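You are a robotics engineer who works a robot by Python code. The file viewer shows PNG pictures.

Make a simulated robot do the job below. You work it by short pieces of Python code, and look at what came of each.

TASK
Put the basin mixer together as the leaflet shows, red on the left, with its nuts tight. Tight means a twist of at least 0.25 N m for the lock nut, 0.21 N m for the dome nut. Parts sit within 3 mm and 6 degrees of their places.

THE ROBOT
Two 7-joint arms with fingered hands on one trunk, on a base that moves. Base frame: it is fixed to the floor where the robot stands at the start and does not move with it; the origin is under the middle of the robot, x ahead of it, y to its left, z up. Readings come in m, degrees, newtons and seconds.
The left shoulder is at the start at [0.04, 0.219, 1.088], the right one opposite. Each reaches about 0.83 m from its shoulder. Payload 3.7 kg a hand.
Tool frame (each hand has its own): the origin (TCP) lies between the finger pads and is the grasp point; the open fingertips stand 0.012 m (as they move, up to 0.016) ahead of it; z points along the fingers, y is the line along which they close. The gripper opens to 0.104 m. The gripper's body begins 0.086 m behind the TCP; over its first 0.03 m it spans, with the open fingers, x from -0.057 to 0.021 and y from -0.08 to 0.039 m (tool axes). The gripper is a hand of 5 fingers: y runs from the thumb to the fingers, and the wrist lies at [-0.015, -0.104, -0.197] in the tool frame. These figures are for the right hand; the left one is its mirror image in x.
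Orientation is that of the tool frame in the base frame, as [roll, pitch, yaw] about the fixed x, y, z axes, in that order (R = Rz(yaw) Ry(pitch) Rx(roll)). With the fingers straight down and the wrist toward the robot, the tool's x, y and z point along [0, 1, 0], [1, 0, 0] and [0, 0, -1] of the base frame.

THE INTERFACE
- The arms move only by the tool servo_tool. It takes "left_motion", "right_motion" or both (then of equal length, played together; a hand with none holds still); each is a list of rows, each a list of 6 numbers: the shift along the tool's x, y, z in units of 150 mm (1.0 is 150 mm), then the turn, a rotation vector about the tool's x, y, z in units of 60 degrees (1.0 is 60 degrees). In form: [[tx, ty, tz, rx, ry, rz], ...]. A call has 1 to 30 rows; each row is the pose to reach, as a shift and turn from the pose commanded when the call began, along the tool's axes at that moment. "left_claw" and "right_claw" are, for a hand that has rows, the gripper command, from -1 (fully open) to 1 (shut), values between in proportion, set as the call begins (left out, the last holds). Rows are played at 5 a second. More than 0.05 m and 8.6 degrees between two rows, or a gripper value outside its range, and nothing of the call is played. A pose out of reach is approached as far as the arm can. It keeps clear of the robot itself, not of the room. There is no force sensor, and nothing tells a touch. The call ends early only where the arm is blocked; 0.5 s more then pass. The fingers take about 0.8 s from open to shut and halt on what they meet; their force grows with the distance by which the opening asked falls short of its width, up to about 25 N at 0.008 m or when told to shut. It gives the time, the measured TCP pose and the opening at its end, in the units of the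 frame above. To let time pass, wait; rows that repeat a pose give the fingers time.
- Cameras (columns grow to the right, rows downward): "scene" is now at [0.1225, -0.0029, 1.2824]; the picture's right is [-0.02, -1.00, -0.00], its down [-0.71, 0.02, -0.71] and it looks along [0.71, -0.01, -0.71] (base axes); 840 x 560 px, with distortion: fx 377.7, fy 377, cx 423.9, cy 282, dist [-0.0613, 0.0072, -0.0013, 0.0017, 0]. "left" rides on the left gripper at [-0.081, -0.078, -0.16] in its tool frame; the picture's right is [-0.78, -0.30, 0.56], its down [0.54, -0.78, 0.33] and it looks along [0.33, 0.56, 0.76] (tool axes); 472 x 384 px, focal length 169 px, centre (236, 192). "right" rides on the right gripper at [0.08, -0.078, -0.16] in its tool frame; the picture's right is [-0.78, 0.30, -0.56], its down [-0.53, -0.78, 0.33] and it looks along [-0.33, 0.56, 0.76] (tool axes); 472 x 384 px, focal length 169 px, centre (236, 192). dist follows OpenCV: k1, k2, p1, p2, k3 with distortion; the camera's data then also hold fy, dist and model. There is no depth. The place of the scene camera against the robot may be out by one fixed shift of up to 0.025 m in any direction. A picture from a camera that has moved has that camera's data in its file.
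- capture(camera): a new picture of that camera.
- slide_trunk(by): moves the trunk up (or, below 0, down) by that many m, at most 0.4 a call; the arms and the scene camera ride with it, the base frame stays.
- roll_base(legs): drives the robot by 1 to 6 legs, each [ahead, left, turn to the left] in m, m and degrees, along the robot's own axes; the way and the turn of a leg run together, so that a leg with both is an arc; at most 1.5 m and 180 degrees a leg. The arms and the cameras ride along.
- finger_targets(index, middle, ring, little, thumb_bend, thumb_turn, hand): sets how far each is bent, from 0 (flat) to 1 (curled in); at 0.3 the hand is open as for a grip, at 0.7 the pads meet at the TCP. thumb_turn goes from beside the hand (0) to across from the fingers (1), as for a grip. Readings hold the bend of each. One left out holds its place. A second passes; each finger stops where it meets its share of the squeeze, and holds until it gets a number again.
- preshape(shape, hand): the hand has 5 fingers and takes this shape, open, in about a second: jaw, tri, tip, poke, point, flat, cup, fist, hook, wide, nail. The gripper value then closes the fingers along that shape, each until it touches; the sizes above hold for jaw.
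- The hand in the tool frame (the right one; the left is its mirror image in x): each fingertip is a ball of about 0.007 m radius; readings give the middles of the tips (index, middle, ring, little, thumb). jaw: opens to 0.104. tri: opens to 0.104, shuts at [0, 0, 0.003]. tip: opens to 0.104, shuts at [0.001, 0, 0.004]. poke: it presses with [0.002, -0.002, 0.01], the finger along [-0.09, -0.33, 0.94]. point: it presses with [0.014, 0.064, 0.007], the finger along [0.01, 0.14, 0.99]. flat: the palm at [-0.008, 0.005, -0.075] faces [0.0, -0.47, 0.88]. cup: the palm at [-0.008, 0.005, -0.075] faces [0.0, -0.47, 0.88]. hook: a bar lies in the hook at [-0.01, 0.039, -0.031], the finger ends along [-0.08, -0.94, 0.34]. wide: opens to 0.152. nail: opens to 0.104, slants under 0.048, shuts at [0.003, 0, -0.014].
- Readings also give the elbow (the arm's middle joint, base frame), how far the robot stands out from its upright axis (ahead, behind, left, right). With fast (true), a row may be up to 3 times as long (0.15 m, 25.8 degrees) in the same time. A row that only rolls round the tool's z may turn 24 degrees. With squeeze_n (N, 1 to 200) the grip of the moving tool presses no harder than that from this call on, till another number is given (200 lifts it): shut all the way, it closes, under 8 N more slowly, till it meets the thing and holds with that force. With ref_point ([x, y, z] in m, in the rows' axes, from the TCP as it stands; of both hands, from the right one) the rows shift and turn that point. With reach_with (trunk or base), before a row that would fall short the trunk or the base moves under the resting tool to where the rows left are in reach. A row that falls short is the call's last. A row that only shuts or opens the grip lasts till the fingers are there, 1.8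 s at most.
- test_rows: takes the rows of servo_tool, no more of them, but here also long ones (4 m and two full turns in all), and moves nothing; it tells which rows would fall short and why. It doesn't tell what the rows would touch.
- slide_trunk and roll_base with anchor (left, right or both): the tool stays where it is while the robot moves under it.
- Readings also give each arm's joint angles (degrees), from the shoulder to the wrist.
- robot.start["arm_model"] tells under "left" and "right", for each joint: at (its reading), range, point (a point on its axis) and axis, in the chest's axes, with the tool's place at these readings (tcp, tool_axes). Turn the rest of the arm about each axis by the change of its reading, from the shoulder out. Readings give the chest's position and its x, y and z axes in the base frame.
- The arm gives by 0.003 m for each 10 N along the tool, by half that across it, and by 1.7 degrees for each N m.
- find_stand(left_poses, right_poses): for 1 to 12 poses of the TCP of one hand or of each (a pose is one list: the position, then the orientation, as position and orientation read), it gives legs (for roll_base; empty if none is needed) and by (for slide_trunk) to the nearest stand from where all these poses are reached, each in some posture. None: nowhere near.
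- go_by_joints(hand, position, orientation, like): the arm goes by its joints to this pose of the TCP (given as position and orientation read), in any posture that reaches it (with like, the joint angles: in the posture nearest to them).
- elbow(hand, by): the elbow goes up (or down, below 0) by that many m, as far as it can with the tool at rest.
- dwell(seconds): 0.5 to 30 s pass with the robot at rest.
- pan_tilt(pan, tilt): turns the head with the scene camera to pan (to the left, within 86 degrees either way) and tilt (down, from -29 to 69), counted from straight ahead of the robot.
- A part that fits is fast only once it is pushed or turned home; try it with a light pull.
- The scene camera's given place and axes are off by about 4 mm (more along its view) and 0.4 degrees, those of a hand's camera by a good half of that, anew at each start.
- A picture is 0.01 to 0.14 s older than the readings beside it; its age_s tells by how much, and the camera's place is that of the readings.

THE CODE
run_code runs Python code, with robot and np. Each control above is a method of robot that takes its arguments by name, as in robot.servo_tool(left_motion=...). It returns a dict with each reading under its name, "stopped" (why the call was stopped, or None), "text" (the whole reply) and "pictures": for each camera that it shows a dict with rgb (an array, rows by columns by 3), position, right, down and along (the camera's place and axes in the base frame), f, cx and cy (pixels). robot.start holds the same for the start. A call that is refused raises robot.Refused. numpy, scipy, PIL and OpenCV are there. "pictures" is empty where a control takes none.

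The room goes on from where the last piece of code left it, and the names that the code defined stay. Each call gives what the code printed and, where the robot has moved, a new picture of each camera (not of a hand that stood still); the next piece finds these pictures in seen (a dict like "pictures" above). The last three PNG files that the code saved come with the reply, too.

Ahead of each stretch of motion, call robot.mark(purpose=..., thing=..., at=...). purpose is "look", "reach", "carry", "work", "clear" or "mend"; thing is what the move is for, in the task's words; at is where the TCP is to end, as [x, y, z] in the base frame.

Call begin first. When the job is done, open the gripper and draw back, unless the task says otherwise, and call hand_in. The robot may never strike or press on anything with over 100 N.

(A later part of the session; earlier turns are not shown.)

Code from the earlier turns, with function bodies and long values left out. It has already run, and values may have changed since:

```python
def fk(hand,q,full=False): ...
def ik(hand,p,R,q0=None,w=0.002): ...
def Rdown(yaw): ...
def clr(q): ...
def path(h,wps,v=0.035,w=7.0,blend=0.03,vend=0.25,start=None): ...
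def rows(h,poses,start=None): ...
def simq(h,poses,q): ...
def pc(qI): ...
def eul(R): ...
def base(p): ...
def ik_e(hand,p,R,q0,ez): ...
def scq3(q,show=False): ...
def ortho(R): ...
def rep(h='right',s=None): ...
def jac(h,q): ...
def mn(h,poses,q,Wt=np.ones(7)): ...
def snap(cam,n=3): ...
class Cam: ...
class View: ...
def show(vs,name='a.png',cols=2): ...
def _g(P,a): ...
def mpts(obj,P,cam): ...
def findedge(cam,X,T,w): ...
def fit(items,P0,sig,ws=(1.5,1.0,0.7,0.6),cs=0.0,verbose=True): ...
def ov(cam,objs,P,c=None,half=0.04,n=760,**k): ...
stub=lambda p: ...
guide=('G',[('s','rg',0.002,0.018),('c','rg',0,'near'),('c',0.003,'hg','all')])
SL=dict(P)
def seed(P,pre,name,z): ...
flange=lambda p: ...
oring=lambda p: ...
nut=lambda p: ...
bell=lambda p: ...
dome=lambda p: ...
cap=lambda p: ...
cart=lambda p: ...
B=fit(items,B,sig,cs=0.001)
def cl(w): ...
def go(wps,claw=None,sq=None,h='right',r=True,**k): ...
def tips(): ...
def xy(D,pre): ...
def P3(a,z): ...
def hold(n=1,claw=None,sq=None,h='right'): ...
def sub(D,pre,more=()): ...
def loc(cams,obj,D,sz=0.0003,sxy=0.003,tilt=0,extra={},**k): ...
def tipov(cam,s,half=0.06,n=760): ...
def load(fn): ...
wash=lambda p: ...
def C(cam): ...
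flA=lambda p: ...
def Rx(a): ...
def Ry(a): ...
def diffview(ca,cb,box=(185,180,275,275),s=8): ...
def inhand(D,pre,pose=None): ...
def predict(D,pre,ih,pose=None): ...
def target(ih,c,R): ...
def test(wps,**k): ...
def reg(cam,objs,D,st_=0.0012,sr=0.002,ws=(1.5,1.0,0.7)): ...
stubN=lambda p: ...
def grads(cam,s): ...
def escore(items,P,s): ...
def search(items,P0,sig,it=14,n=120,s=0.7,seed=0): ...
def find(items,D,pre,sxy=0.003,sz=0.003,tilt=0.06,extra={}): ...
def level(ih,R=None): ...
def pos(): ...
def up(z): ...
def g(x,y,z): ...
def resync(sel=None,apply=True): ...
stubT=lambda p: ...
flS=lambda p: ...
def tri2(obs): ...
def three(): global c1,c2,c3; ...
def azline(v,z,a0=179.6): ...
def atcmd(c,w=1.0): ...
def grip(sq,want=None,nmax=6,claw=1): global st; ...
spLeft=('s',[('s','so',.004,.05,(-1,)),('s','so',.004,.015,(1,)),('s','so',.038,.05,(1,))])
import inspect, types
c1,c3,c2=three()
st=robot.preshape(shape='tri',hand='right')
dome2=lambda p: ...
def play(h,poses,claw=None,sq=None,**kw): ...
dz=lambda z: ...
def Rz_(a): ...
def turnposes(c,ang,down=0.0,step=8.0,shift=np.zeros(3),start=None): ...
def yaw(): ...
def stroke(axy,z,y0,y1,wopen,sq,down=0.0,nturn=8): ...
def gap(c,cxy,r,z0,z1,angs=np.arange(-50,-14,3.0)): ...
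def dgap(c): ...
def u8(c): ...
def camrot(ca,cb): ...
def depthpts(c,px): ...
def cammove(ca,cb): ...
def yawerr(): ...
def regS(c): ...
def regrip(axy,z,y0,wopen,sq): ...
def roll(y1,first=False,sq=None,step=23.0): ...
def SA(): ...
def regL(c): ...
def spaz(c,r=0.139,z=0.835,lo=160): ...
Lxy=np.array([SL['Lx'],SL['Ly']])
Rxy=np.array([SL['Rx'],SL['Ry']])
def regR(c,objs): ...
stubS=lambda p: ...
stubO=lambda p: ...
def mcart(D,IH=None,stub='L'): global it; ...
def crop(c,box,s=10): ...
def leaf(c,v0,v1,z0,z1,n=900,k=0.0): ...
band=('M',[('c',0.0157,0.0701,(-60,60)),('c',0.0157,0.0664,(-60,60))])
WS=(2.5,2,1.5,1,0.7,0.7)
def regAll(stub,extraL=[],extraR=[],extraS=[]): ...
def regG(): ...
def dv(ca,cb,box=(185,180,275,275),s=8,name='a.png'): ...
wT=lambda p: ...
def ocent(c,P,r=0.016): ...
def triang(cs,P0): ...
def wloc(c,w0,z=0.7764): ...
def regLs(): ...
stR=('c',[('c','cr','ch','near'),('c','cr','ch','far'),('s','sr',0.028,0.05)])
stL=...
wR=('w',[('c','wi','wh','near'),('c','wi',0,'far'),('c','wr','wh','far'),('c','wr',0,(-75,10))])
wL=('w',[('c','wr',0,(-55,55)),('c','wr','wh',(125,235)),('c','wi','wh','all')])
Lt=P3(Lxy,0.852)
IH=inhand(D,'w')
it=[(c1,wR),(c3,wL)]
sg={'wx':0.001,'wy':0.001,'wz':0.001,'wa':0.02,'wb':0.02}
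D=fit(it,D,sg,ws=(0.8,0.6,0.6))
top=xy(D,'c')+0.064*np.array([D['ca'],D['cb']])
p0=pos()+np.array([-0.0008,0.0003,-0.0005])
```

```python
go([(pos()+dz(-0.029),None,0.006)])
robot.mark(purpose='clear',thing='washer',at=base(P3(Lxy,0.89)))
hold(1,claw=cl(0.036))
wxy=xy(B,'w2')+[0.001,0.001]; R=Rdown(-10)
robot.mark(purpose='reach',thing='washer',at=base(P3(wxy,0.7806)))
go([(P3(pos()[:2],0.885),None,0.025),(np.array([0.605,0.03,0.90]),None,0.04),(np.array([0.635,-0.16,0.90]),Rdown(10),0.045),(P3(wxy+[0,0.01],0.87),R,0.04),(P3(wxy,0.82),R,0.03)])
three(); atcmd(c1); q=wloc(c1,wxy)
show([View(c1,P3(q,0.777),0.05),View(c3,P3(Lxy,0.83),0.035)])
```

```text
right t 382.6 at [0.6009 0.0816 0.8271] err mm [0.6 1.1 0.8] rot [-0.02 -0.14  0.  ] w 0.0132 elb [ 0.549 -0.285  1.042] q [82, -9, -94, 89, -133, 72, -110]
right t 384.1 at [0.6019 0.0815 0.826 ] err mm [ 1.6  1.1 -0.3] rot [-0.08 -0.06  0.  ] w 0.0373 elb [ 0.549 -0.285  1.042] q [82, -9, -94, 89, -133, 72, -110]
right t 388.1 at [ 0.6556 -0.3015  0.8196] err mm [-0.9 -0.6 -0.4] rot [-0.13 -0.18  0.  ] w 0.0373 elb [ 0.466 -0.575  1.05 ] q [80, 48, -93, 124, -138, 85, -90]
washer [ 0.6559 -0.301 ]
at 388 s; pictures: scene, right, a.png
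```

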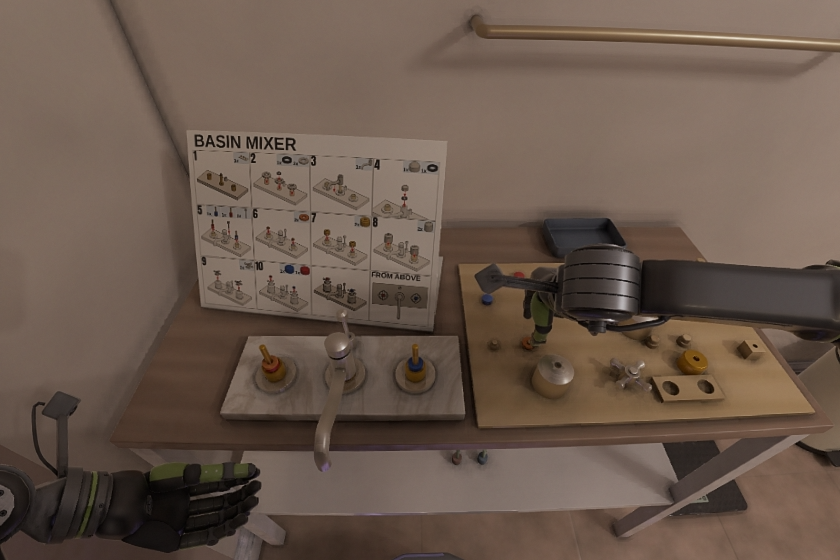

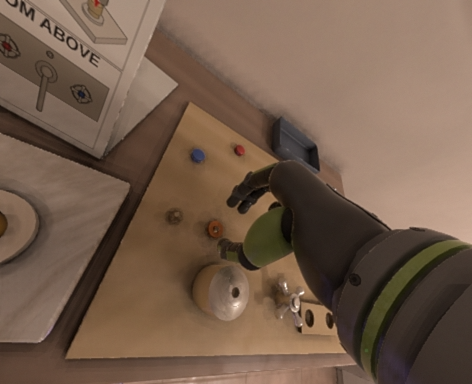

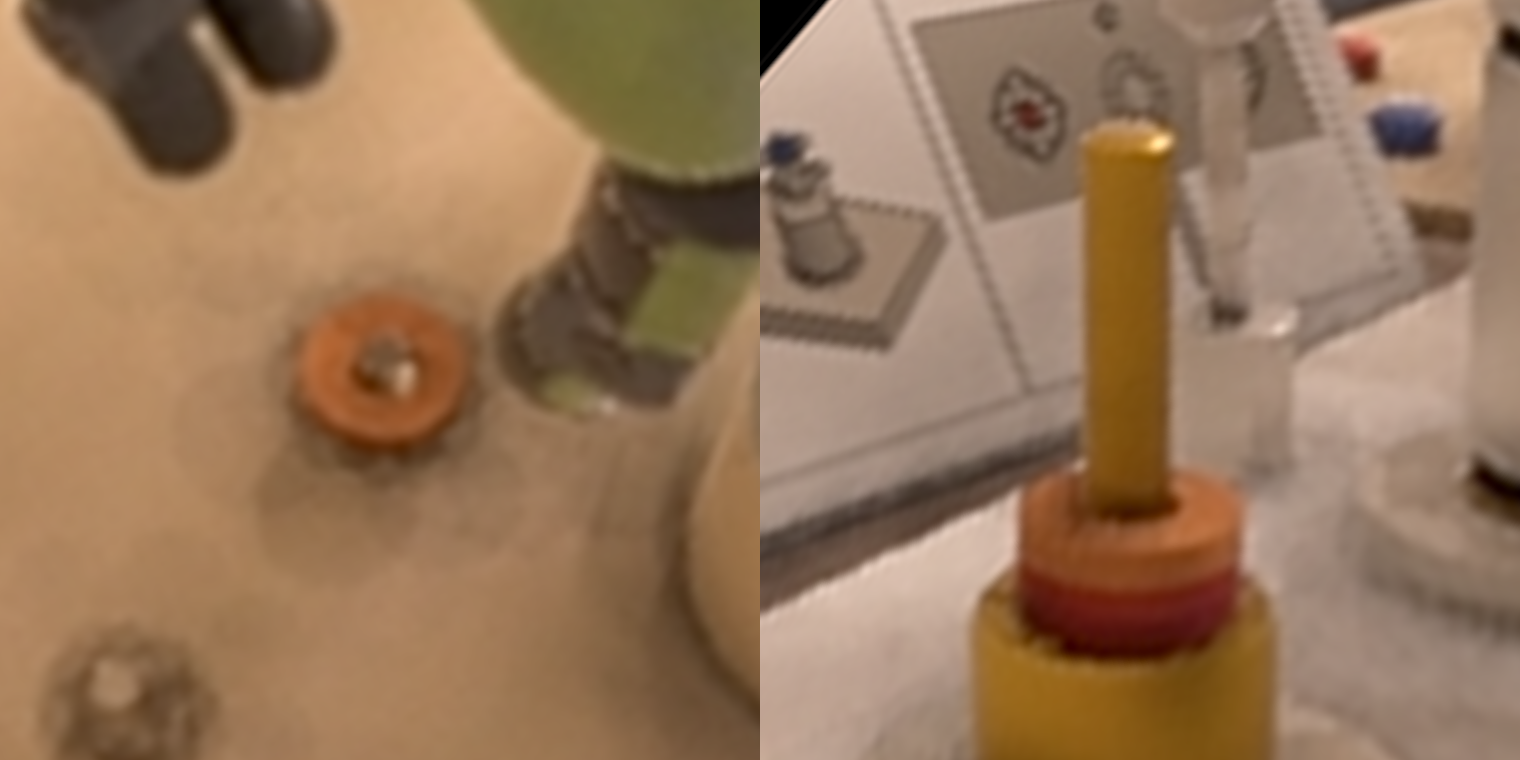

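```python
assert np.linalg.norm(q-[0.6565,-0.301])<0.003
t=P3(q+[0.0003,0],0.7806)-0.0005*R[:,1]
go([(t+dz(0.012),R,0.015),(t,R,0.008)])
ok=grip(4,want=0.024); w=st['right_grip_width']; assert 0.009<w<0.02,w
b1_=C('right')
robot.mark(purpose='carry',thing='washer',at=base(P3(Rxy,0.828)))
R=Rdown(20); t=P3(Rxy+[-0.0005,0.0],0.868)
go([(pos()+dz(0.008),None,0.003),(pos()+dz(0.04),None,0.015),(np.array([0.635,-0.24,0.885]),Rdown(10),0.035),(t+dz(0.017),R,0.03),(t,R,0.01)])
three(); dv(b1_,c1,name='b.png')
def regRs():
    regR(c1,[flS('L'),flS('M'),flS('R'),stubO('R'),stubO('L'),guide])
    reg(c2,[flS('L'),flS('R'),flS('M'),stubO('L'),stubO('R')],SL,ws=WS)
    reg(c3,[flS('L'),stubO('L'),spLeft,flS('M'),band,guide,('R',[('s','ro',0.023,0.027)])],SL,ws=WS)
regRs()
D.update(cx=Rxy[0],cy=Rxy[1],cz=0.7896,ca=0,cb=0); D=predict(D,'w',IH)
Rt=P3(Rxy,0.845)
show([ov(c1,[stR,wR],D,Rt,0.035),ov(c3,[stL,wL],D,Rt,0.035),ov(c2,[stR],D,Rt,0.035)])
```

```text
right t 389.7 at [ 0.6558 -0.3015  0.782 ] err mm [ 0.  -0.6  1.4] rot [-0.13 -0.18  0.  ] w 0.0373 elb [ 0.464 -0.578  1.027] q [76, 47, -96, 122, -144, 82, -88]
right t 391.2 at [ 0.6557 -0.3016  0.7821] err mm [ 0.  -0.7  1.5] rot [-0.13 -0.18 -0.1 ] w 0.0133 elb [ 0.464 -0.578  1.027] q [76, 47, -96, 122, -144, 82, -88]
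 w 0.0126
[[ 0.0094  0.0126  0.0029]
 [-0.0089  0.0145  0.0042]
 [-0.0011 -0.0158  0.0029]]
right t 395.5 at [ 0.5989 -0.1206  0.8678] err mm [ 0.9  1.8 -0.2] rot [ 0.07 -0.19  0.  ] w 0.0126 elb [ 0.539 -0.462  1.06 ] q [86, 24, -90, 124, -131, 85, -98]
reg right [-0.4  0.9 -0.5 -0.  -0.3 -1.4] med 0.30 n 188/223
reg scene [-1.8 -0.8  1.8 -0.8  0.7  0.8] med 0.29 n 140/155
reg left [ 0.7 -1.9  0.3  1.5 -0.3 -1.2] med 0.25 n 222/232
at 396 s; pictures: scene, right, b.png, a.png
```

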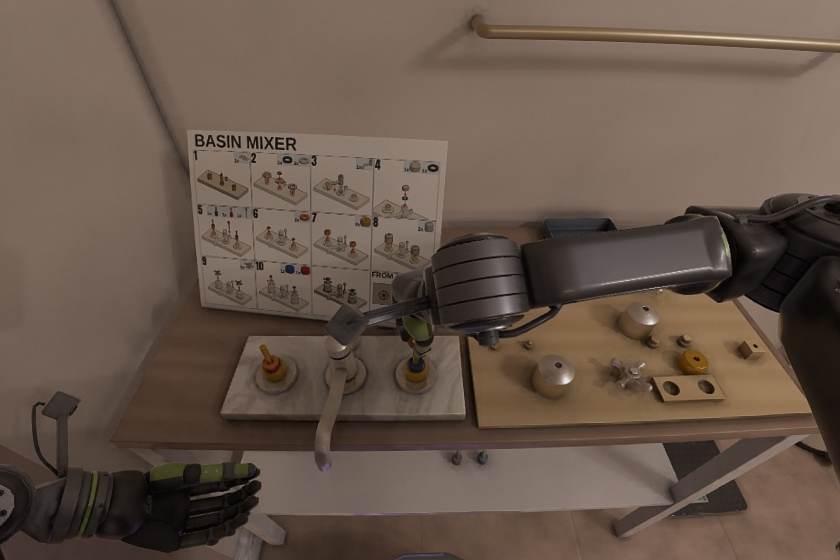

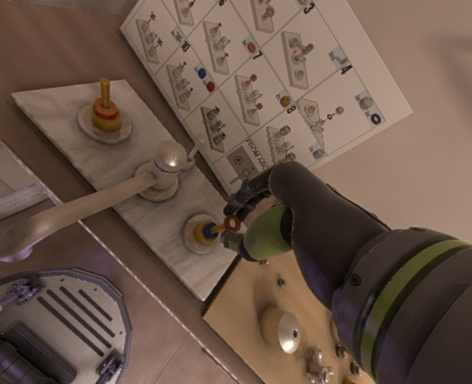

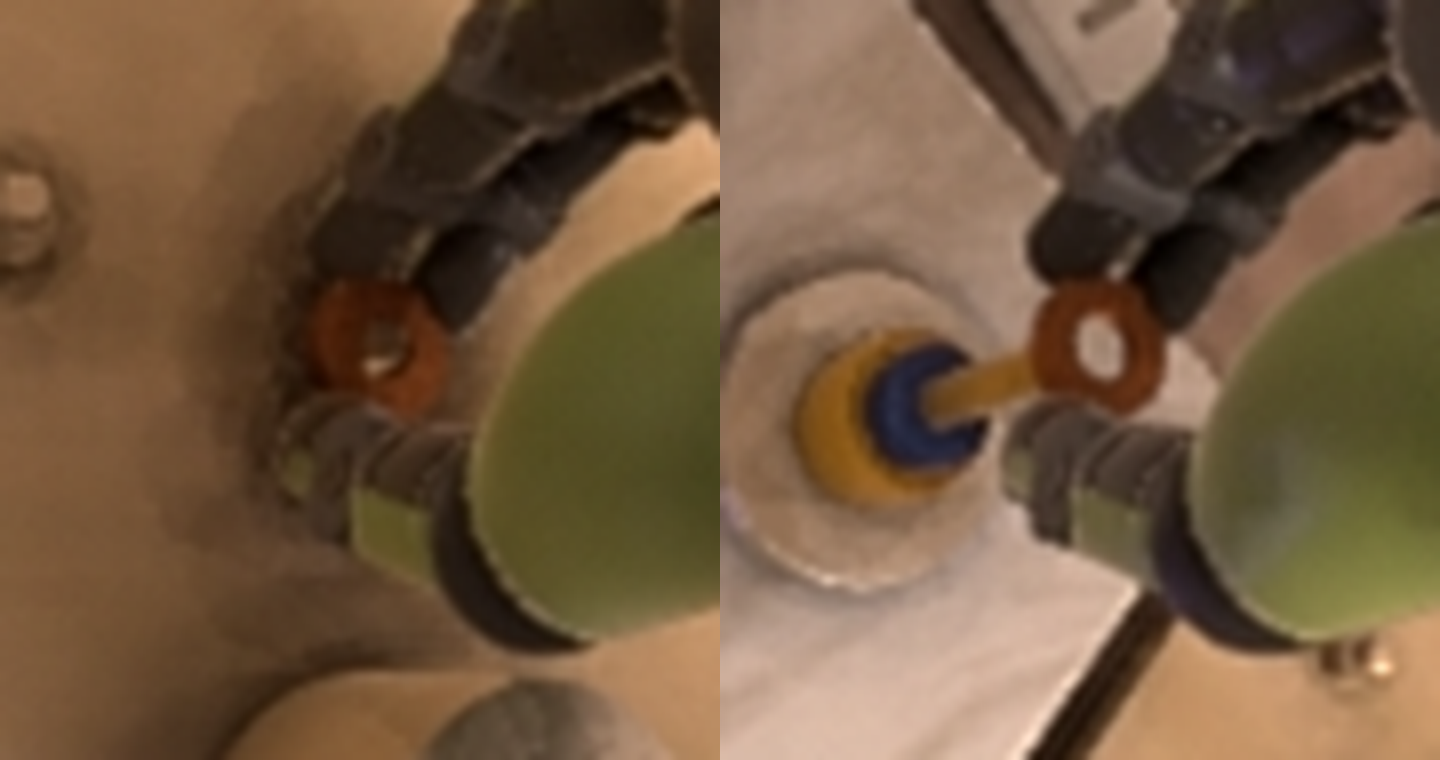

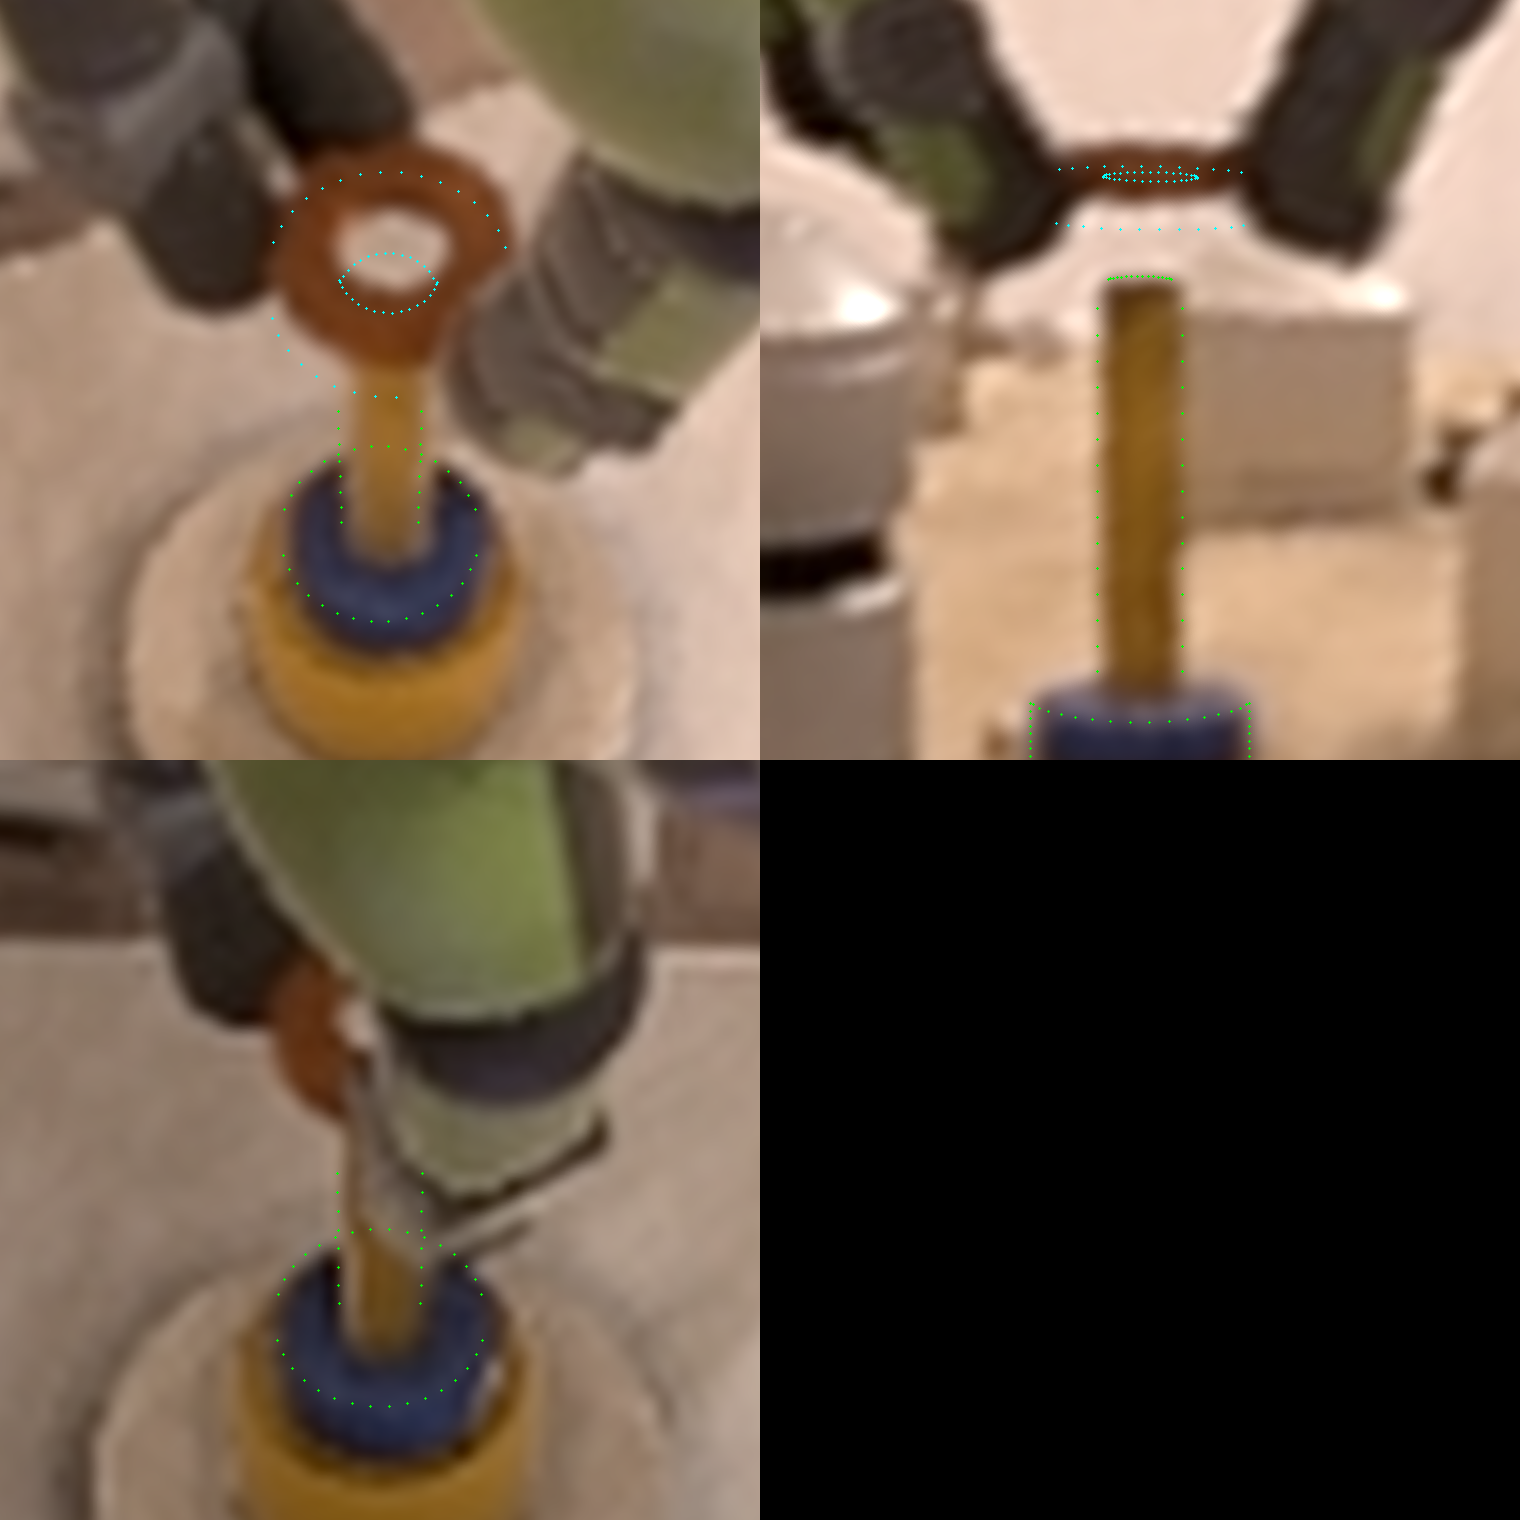

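```python
D['wz']+=0.0025; D['wx']+=0.0007
wL=('w',[('c','wr',0,(-50,50)),('c','wr','wh',(130,230))])
def mwash(D):
    D=fit([(c1,stR),(c3,stL)],D,{'cx':0.0007,'cy':0.0007,'cz':0.001,'ca':0.01,'cb':0.01},ws=(1,0.8,0.6))
    it=[(c1,wR),(c3,wL)]; sg={'wx':0.001,'wy':0.001,'wz':0.001,'wa':0.02,'wb':0.02}
    D=search(it,D,sg); D=fit(it,D,sg,ws=(0.8,0.6,0.6))
    top=xy(D,'c')+0.064*np.array([D['ca'],D['cb']]); print('top',top, 'off',(xy(D,'w')-top)*1000)
    return D,xy(D,'w')-top
D,off=mwash(D); assert np.linalg.norm(off)<0.004
v0=[ov(c1,[stR,wR],D,Rt,0.03),ov(c3,[stL,wL],D,Rt,0.03)]
IH=inhand(D,'w'); print(IH)
go([(pos()+np.r_[-0.7*off,0.8558-D['wz']],None,0.003)])
three(); regRs(); D=predict(D,'w',IH); D,off=mwash(D)
Rt=P3(Rxy,0.852)
show(v0+[ov(c1,[stR,wR],D,Rt,0.025),ov(c3,[stL,wL],D,Rt,0.025)])
```

```text
cx=598.6(0.2) cy=-123.1(0.3) cz=789.3(0.1) ca=-0.0(6.0) cb=-0.7(8.2) | med res 0.10 px
wx=598.7(0.2) wy=-124.1(0.2) wz=862.1(0.2) wa=-1.3(15.2) wb=13.6(12.8) | med res 0.15 px
top [ 0.5986 -0.1232] off [ 0.0694 -0.9039]
(array([-0.0018,  0.    ,  0.0059]), array([ 0.0132,  0.0034, -0.9999]))
right t 396.5 at [ 0.5996 -0.1208  0.8615] err mm [ 1.6  1.  -0.2] rot [ 0.07 -0.19  0.  ] w 0.0126 elb [ 0.541 -0.467  1.057] q [85, 24, -91, 124, -132, 85, -98]
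reg right [ 0.1  0.7 -0.5 -0.5 -0.5 -1. ] med 0.30 n 193/223
reg scene [-1.5 -0.6  1.3 -0.6  0.7  0.6] med 0.30 n 136/155
reg left [ 0.7 -1.9  0.2  1.4 -0.4 -1.1] med 0.21 n 223/232
cx=598.6(0.2) cy=-123.0(0.3) cz=789.2(0.2) ca=-0.7(6.1) cb=-1.6(8.4) | med res 0.10 px
wx=599.5(0.2) wy=-123.6(0.2) wz=856.0(0.2) wa=-8.2(16.2) wb=-7.5(14.1) | med res 0.27 px
top [ 0.5986 -0.1231] off [ 0.8976 -0.4753]
at 397 s; pictures: scene, right, a.png
```

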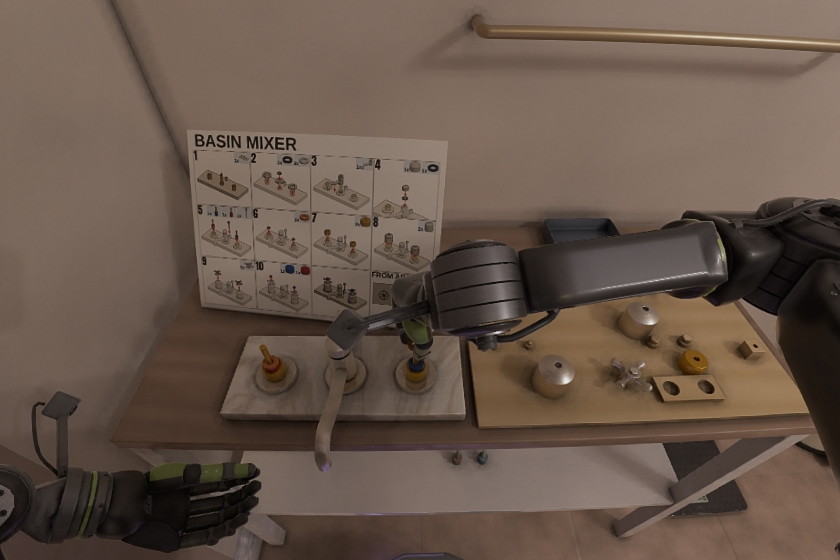

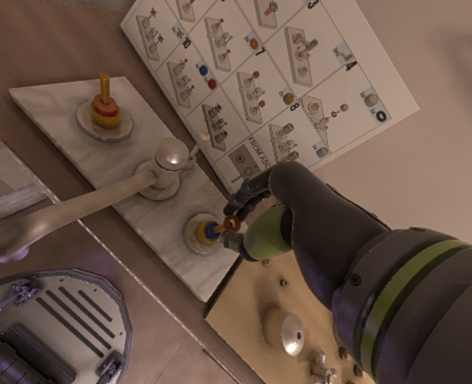

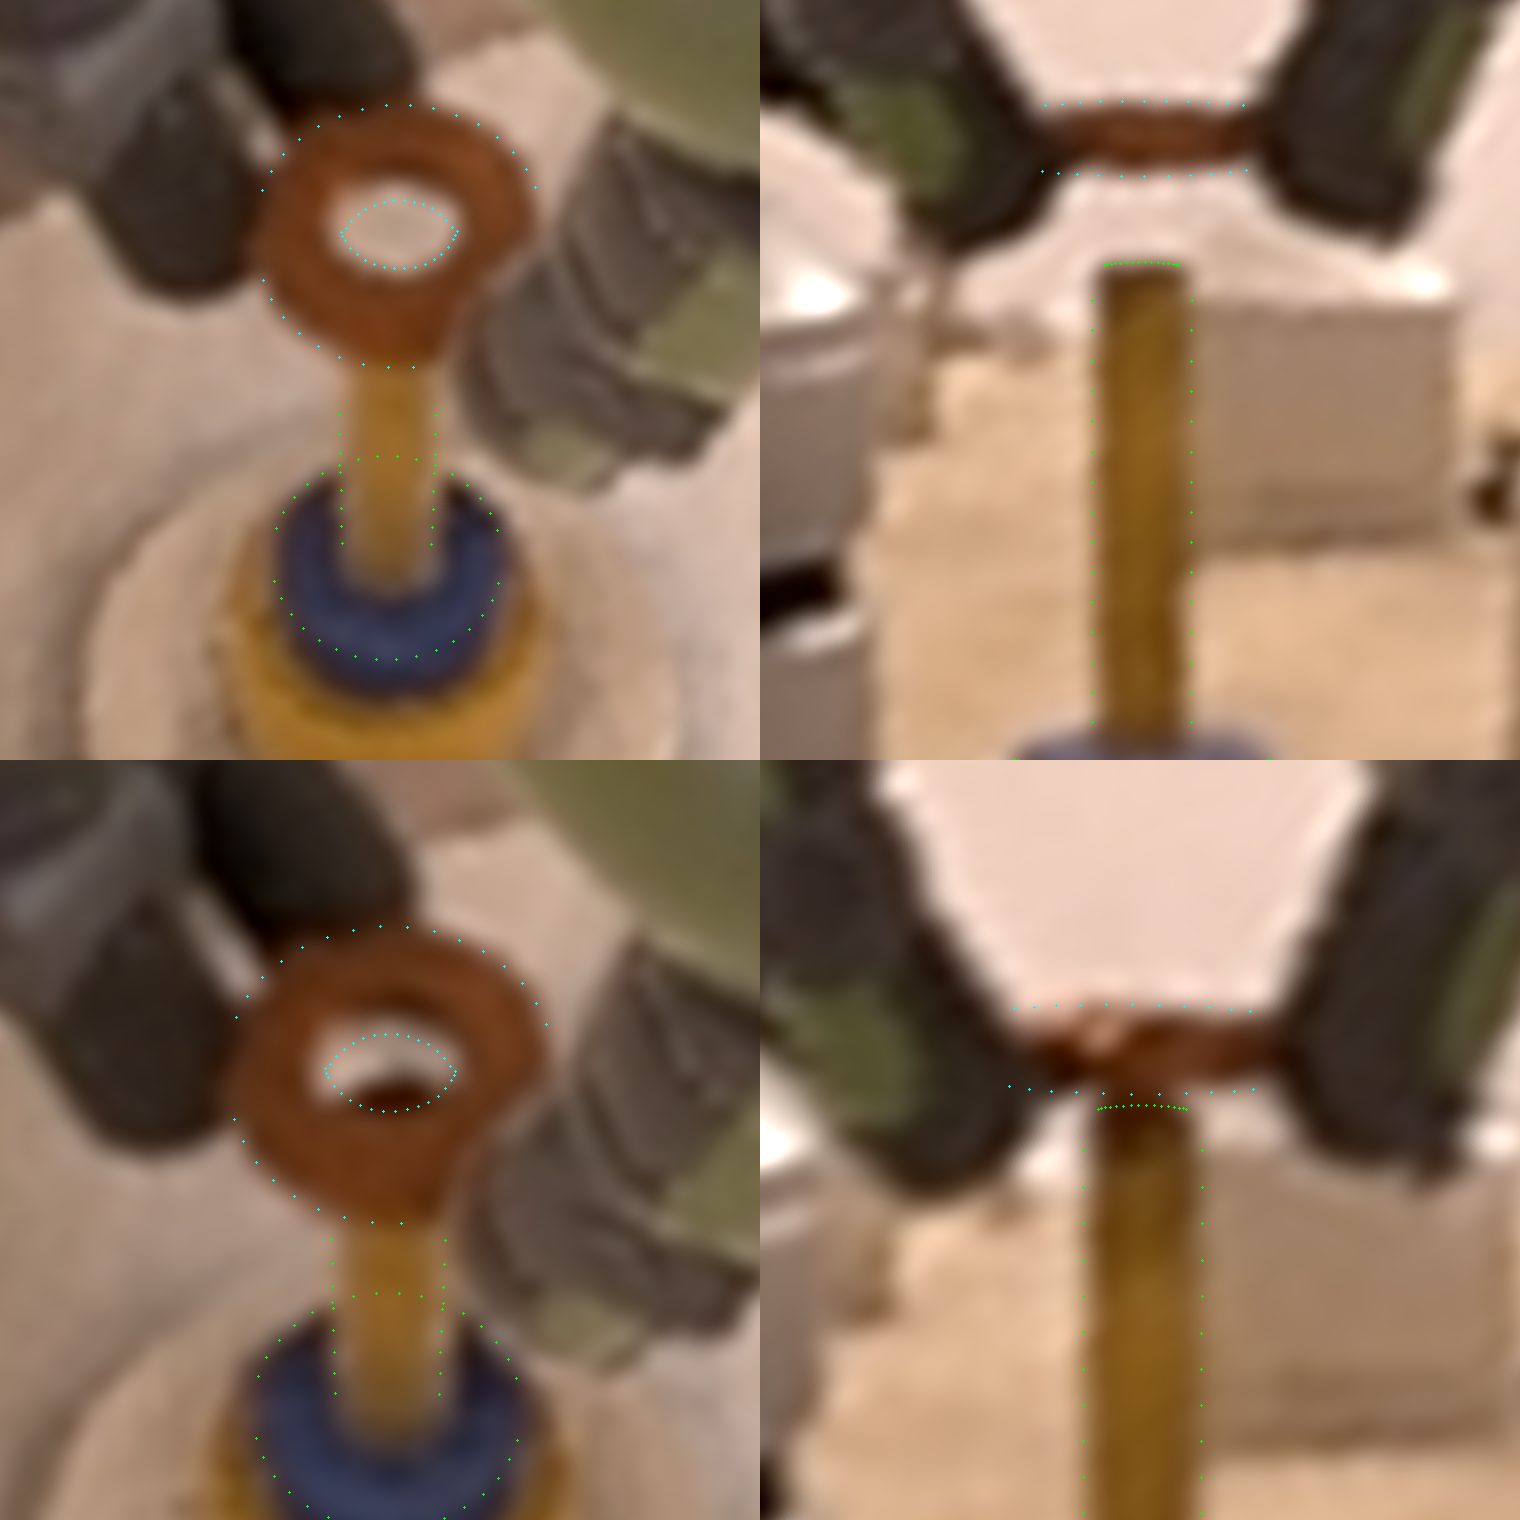

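```python
p0=pos()+np.array([-0.001,0.0002,-0.0005])
go([(p0,None,0.002),(p0+dz(-0.009),None,0.002)],blend=0.0005)
three()
show([View(c1,Rt,0.025),View(c3,Rt,0.025)])
```

```text
right t 398.2 at [ 0.5965 -0.1205  0.8518] err mm [-0.5  1.1 -0.4] rot [ 0.07 -0.19  0.  ] w 0.0126 elb [ 0.54  -0.465  1.053] q [84, 24, -92, 124, -134, 84, -97]
at 398 s; pictures: scene, right, a.png
```

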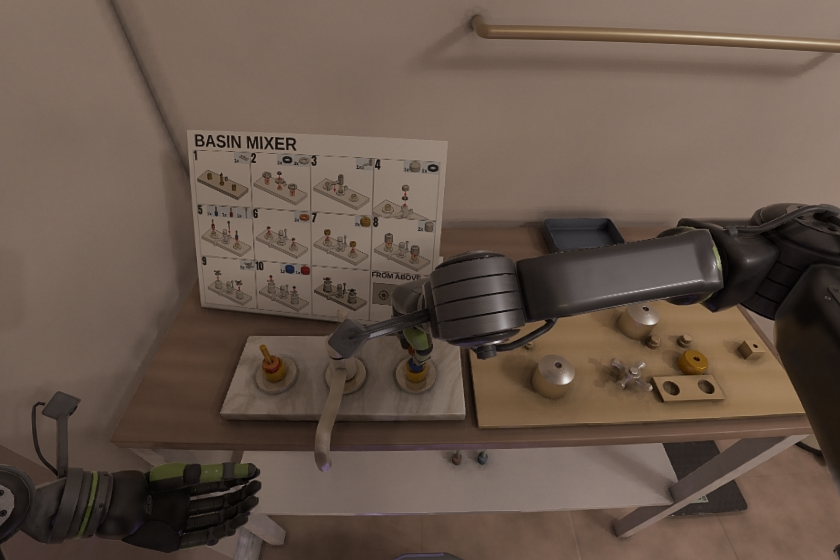

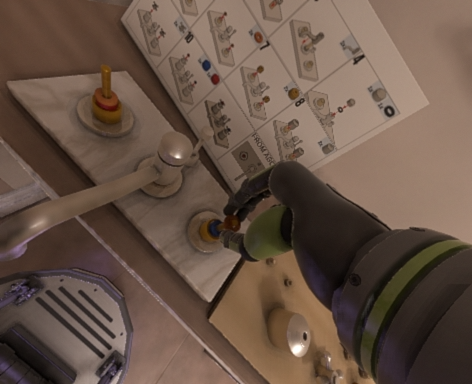

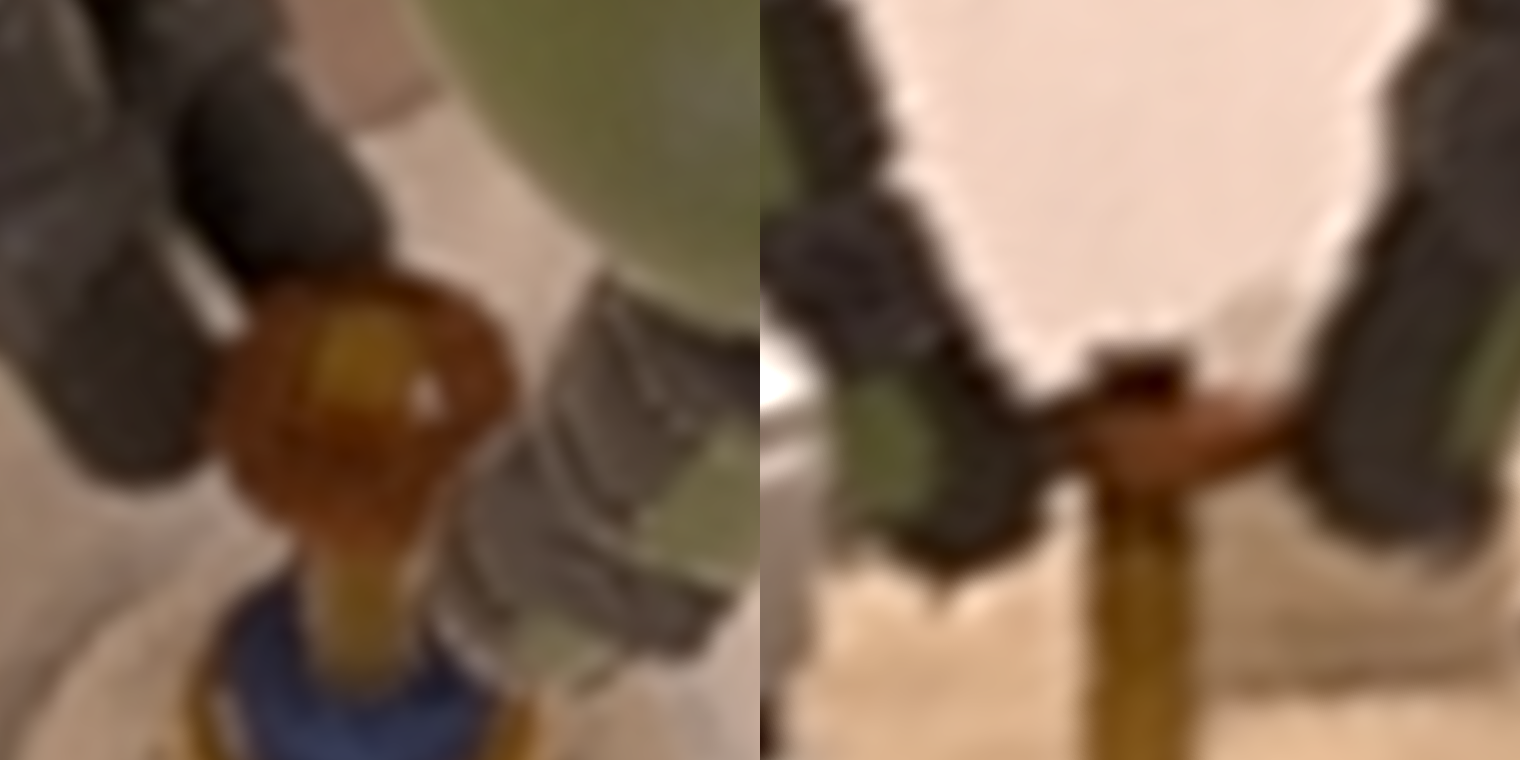

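```python
go([(pos()+np.array([0.0006,0,-0.004]),None,0.004),(pos()+np.array([0.0006,0,-0.026]),None,0.006)])
robot.mark(purpose='clear',thing='washer',at=base(P3(Rxy,0.885)))
hold(1,claw=cl(0.036))
three()
show([View(c1,P3(Rxy,0.83),0.035),View(c3,P3(Rxy,0.83),0.035)])
am=robot.start['arm_model']['right']
print(am if not isinstance(am,dict) else {k:v for k,v in am.items()})
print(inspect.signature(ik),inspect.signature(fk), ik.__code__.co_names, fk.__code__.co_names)
```

```text
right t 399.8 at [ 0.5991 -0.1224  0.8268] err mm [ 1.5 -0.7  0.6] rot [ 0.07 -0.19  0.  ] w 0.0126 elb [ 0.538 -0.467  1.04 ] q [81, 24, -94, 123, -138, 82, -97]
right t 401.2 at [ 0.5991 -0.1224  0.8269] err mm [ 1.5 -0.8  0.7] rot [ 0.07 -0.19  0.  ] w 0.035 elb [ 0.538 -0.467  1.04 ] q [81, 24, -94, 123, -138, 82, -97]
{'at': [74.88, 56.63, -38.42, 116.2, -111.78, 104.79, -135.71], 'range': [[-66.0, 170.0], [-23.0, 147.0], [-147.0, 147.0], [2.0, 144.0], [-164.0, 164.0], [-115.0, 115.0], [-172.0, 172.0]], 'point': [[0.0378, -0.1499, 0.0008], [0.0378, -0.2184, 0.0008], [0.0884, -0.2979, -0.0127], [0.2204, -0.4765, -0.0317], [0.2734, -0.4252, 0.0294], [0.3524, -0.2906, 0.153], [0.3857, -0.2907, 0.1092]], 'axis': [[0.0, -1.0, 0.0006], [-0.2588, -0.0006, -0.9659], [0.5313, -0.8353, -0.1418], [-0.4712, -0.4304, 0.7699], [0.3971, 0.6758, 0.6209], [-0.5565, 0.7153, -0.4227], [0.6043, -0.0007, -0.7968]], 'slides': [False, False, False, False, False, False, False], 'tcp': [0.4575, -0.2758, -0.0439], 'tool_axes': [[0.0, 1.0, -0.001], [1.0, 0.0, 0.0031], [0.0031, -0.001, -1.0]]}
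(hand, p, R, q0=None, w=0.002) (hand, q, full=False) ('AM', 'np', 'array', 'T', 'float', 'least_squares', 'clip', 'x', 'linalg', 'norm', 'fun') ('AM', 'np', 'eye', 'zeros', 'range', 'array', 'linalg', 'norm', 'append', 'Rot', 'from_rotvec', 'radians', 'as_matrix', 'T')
at 401 s; pictures: scene, right, a.png
```

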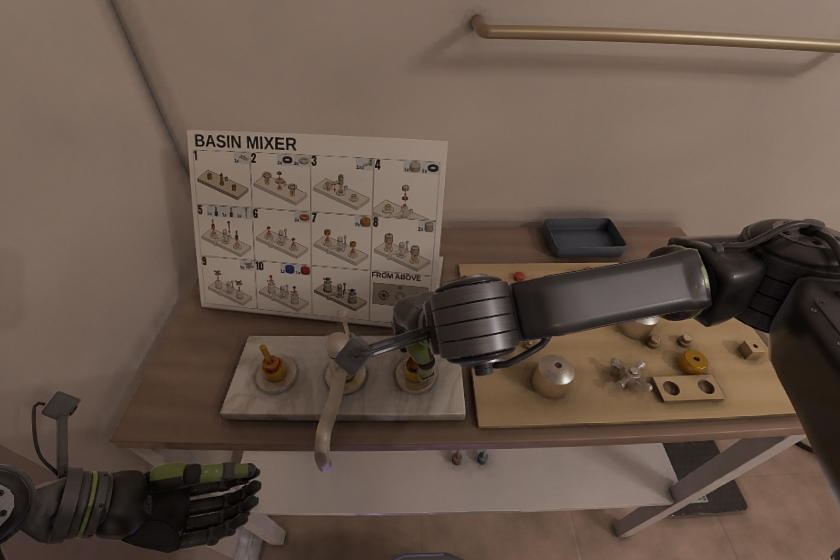

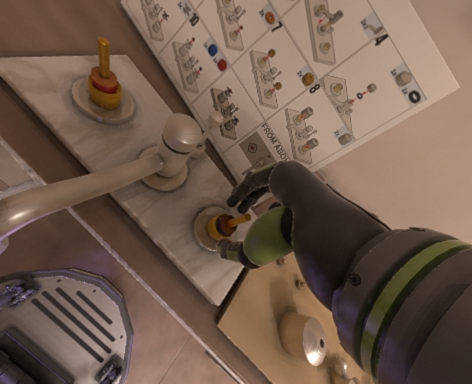

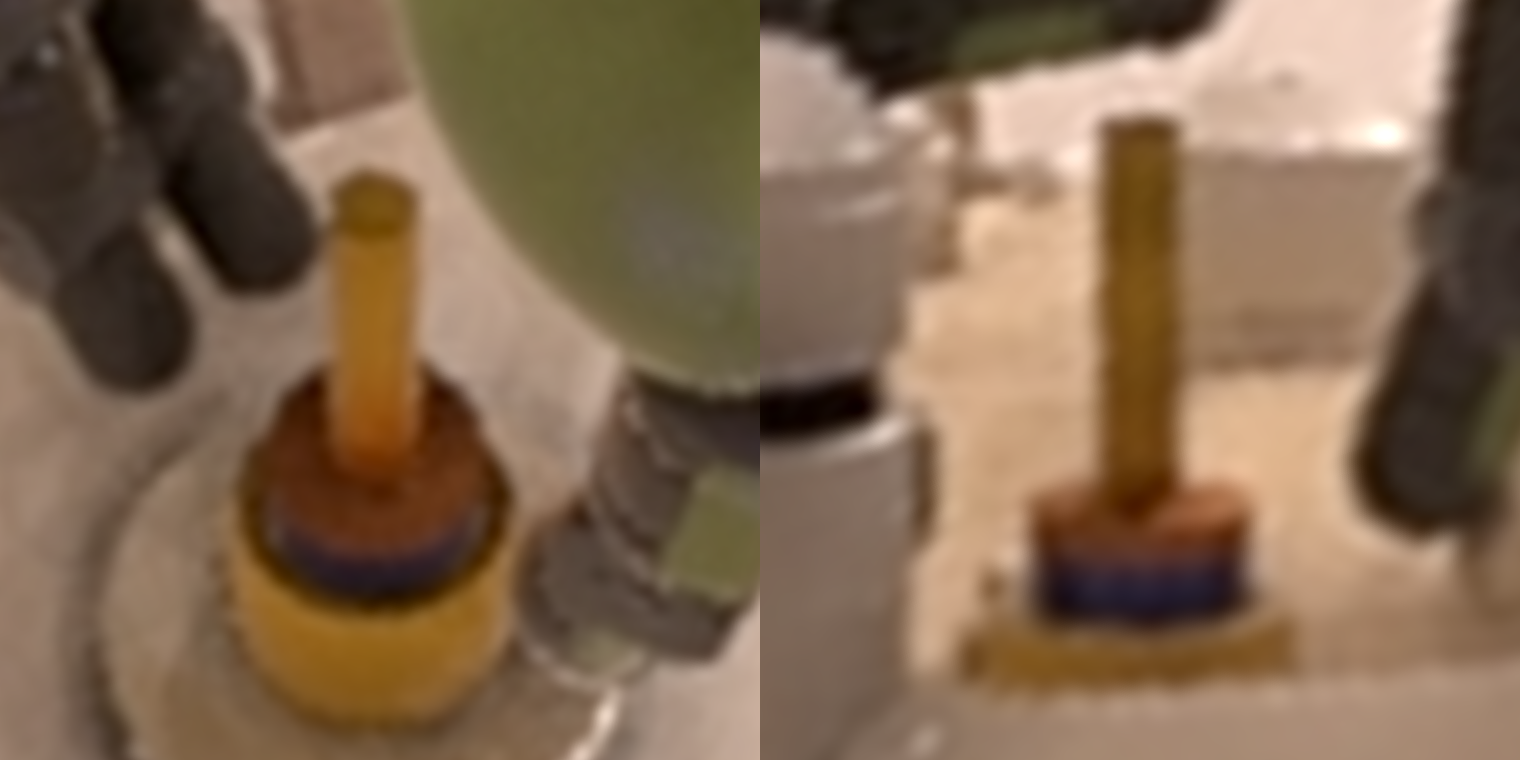

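```python
def trows(poses):
    r=robot.test_rows(right_motion=rows('right',poses)); return r['text']
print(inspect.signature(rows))
for name,axy in (('L',Lxy),('R',Rxy)):
    for ys in (np.arange(40,131,10),np.arange(20,-131,-10)):
        ps=[(P3(axy,0.90),Rdown(30)),(P3(axy,0.822),Rdown(30))]+[(P3(axy,0.822),Rdown(y)) for y in ys]
        print(name,ys[0],ys[-1],trows(ps)[:520]); print()
```

```text
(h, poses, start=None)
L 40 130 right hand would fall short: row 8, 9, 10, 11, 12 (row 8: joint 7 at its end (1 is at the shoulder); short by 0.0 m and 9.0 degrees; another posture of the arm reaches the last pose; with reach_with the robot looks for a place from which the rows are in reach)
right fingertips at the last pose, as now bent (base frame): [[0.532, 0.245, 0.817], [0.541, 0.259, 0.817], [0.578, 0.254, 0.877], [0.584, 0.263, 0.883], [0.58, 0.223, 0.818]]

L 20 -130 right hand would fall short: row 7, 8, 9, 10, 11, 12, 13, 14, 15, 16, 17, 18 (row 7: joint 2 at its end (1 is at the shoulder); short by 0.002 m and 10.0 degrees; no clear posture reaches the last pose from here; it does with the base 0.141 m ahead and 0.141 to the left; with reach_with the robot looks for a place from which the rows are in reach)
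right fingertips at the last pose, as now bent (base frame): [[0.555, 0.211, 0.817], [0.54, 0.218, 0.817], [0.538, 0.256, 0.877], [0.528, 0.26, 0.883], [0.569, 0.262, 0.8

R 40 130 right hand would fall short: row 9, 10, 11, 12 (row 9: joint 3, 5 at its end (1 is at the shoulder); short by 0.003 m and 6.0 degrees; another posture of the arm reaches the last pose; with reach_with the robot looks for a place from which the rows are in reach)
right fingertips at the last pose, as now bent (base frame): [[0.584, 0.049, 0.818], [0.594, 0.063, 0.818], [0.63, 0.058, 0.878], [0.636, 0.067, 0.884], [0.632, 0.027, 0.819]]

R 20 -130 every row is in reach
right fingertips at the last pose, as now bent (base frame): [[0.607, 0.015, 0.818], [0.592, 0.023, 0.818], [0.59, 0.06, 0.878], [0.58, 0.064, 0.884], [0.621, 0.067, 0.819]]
at 401 s; pictures: scene
```

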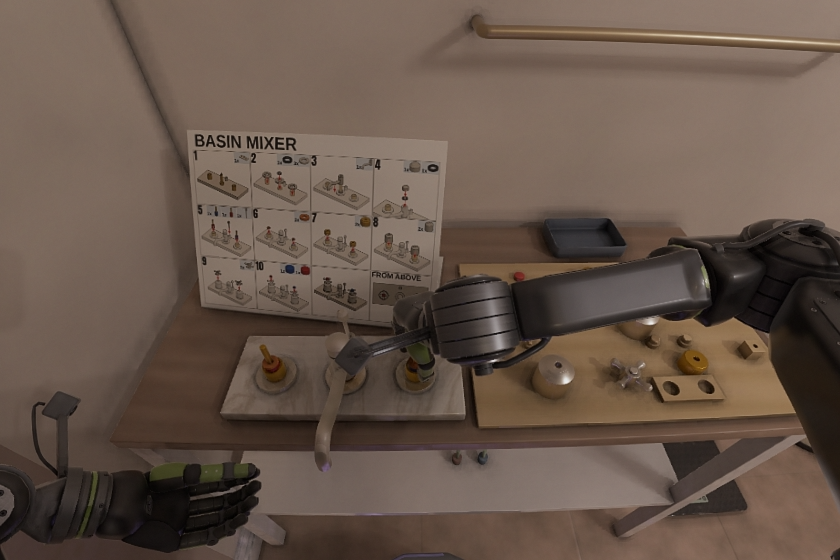

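```python
nxy=xy(B,'n1')+[0.0005,0.001]; R=Rdown(-15)
wps=[(P3(pos()[:2],0.882),None,0.025),(np.array([0.64,-0.22,0.89]),Rdown(10),0.045),(P3(nxy+[-0.01,0.01],0.87),R,0.045),(P3(nxy,0.83),R,0.03)]
test(wps+[(P3(nxy,0.785),R,0.02)])
robot.mark(purpose='reach',thing='lock nut',at=base(P3(nxy,0.785)))
go(wps[:1],r=False) if False else None
go(wps,claw=cl(0.052))
three(); atcmd(c1)
D=dict(B); D.update(nr=0.0177,nh=0.023,ni=0.0045,n1z=0.7655,n2z=0.7655)
it=[(c1,nut('n1'))]
D=search(it,D,{'n1x':0.002,'n1y':0.002,'nh':0.001}); D=fit(it,D,{'n1x':0.003,'n1y':0.003,'nh':0.002,'nr':0.001,'ni':0.001})
show([ov(c1,[nut('n1')],D,P3(nxy,0.78),0.035),ov(c2,[nut('n1')],D,P3(nxy,0.78),0.035)])
```

```text
16 every row is in reach
right t 405.0 at [ 0.8022 -0.4465  0.8306] err mm [-0.6  0.6  0.6] rot [-0.12 -0.07 -0.2 ] w 0.0501 elb [ 0.45  -0.593  1.062] q [82, 52, -90, 88, -127, 63, -119]
n1x=801.8(0.2) n1y=-446.1(0.3) nh=26.3(0.8) nr=16.5(0.2) ni=4.0(0.1) | med res 0.13 px
at 405 s; pictures: scene, right, a.png
```

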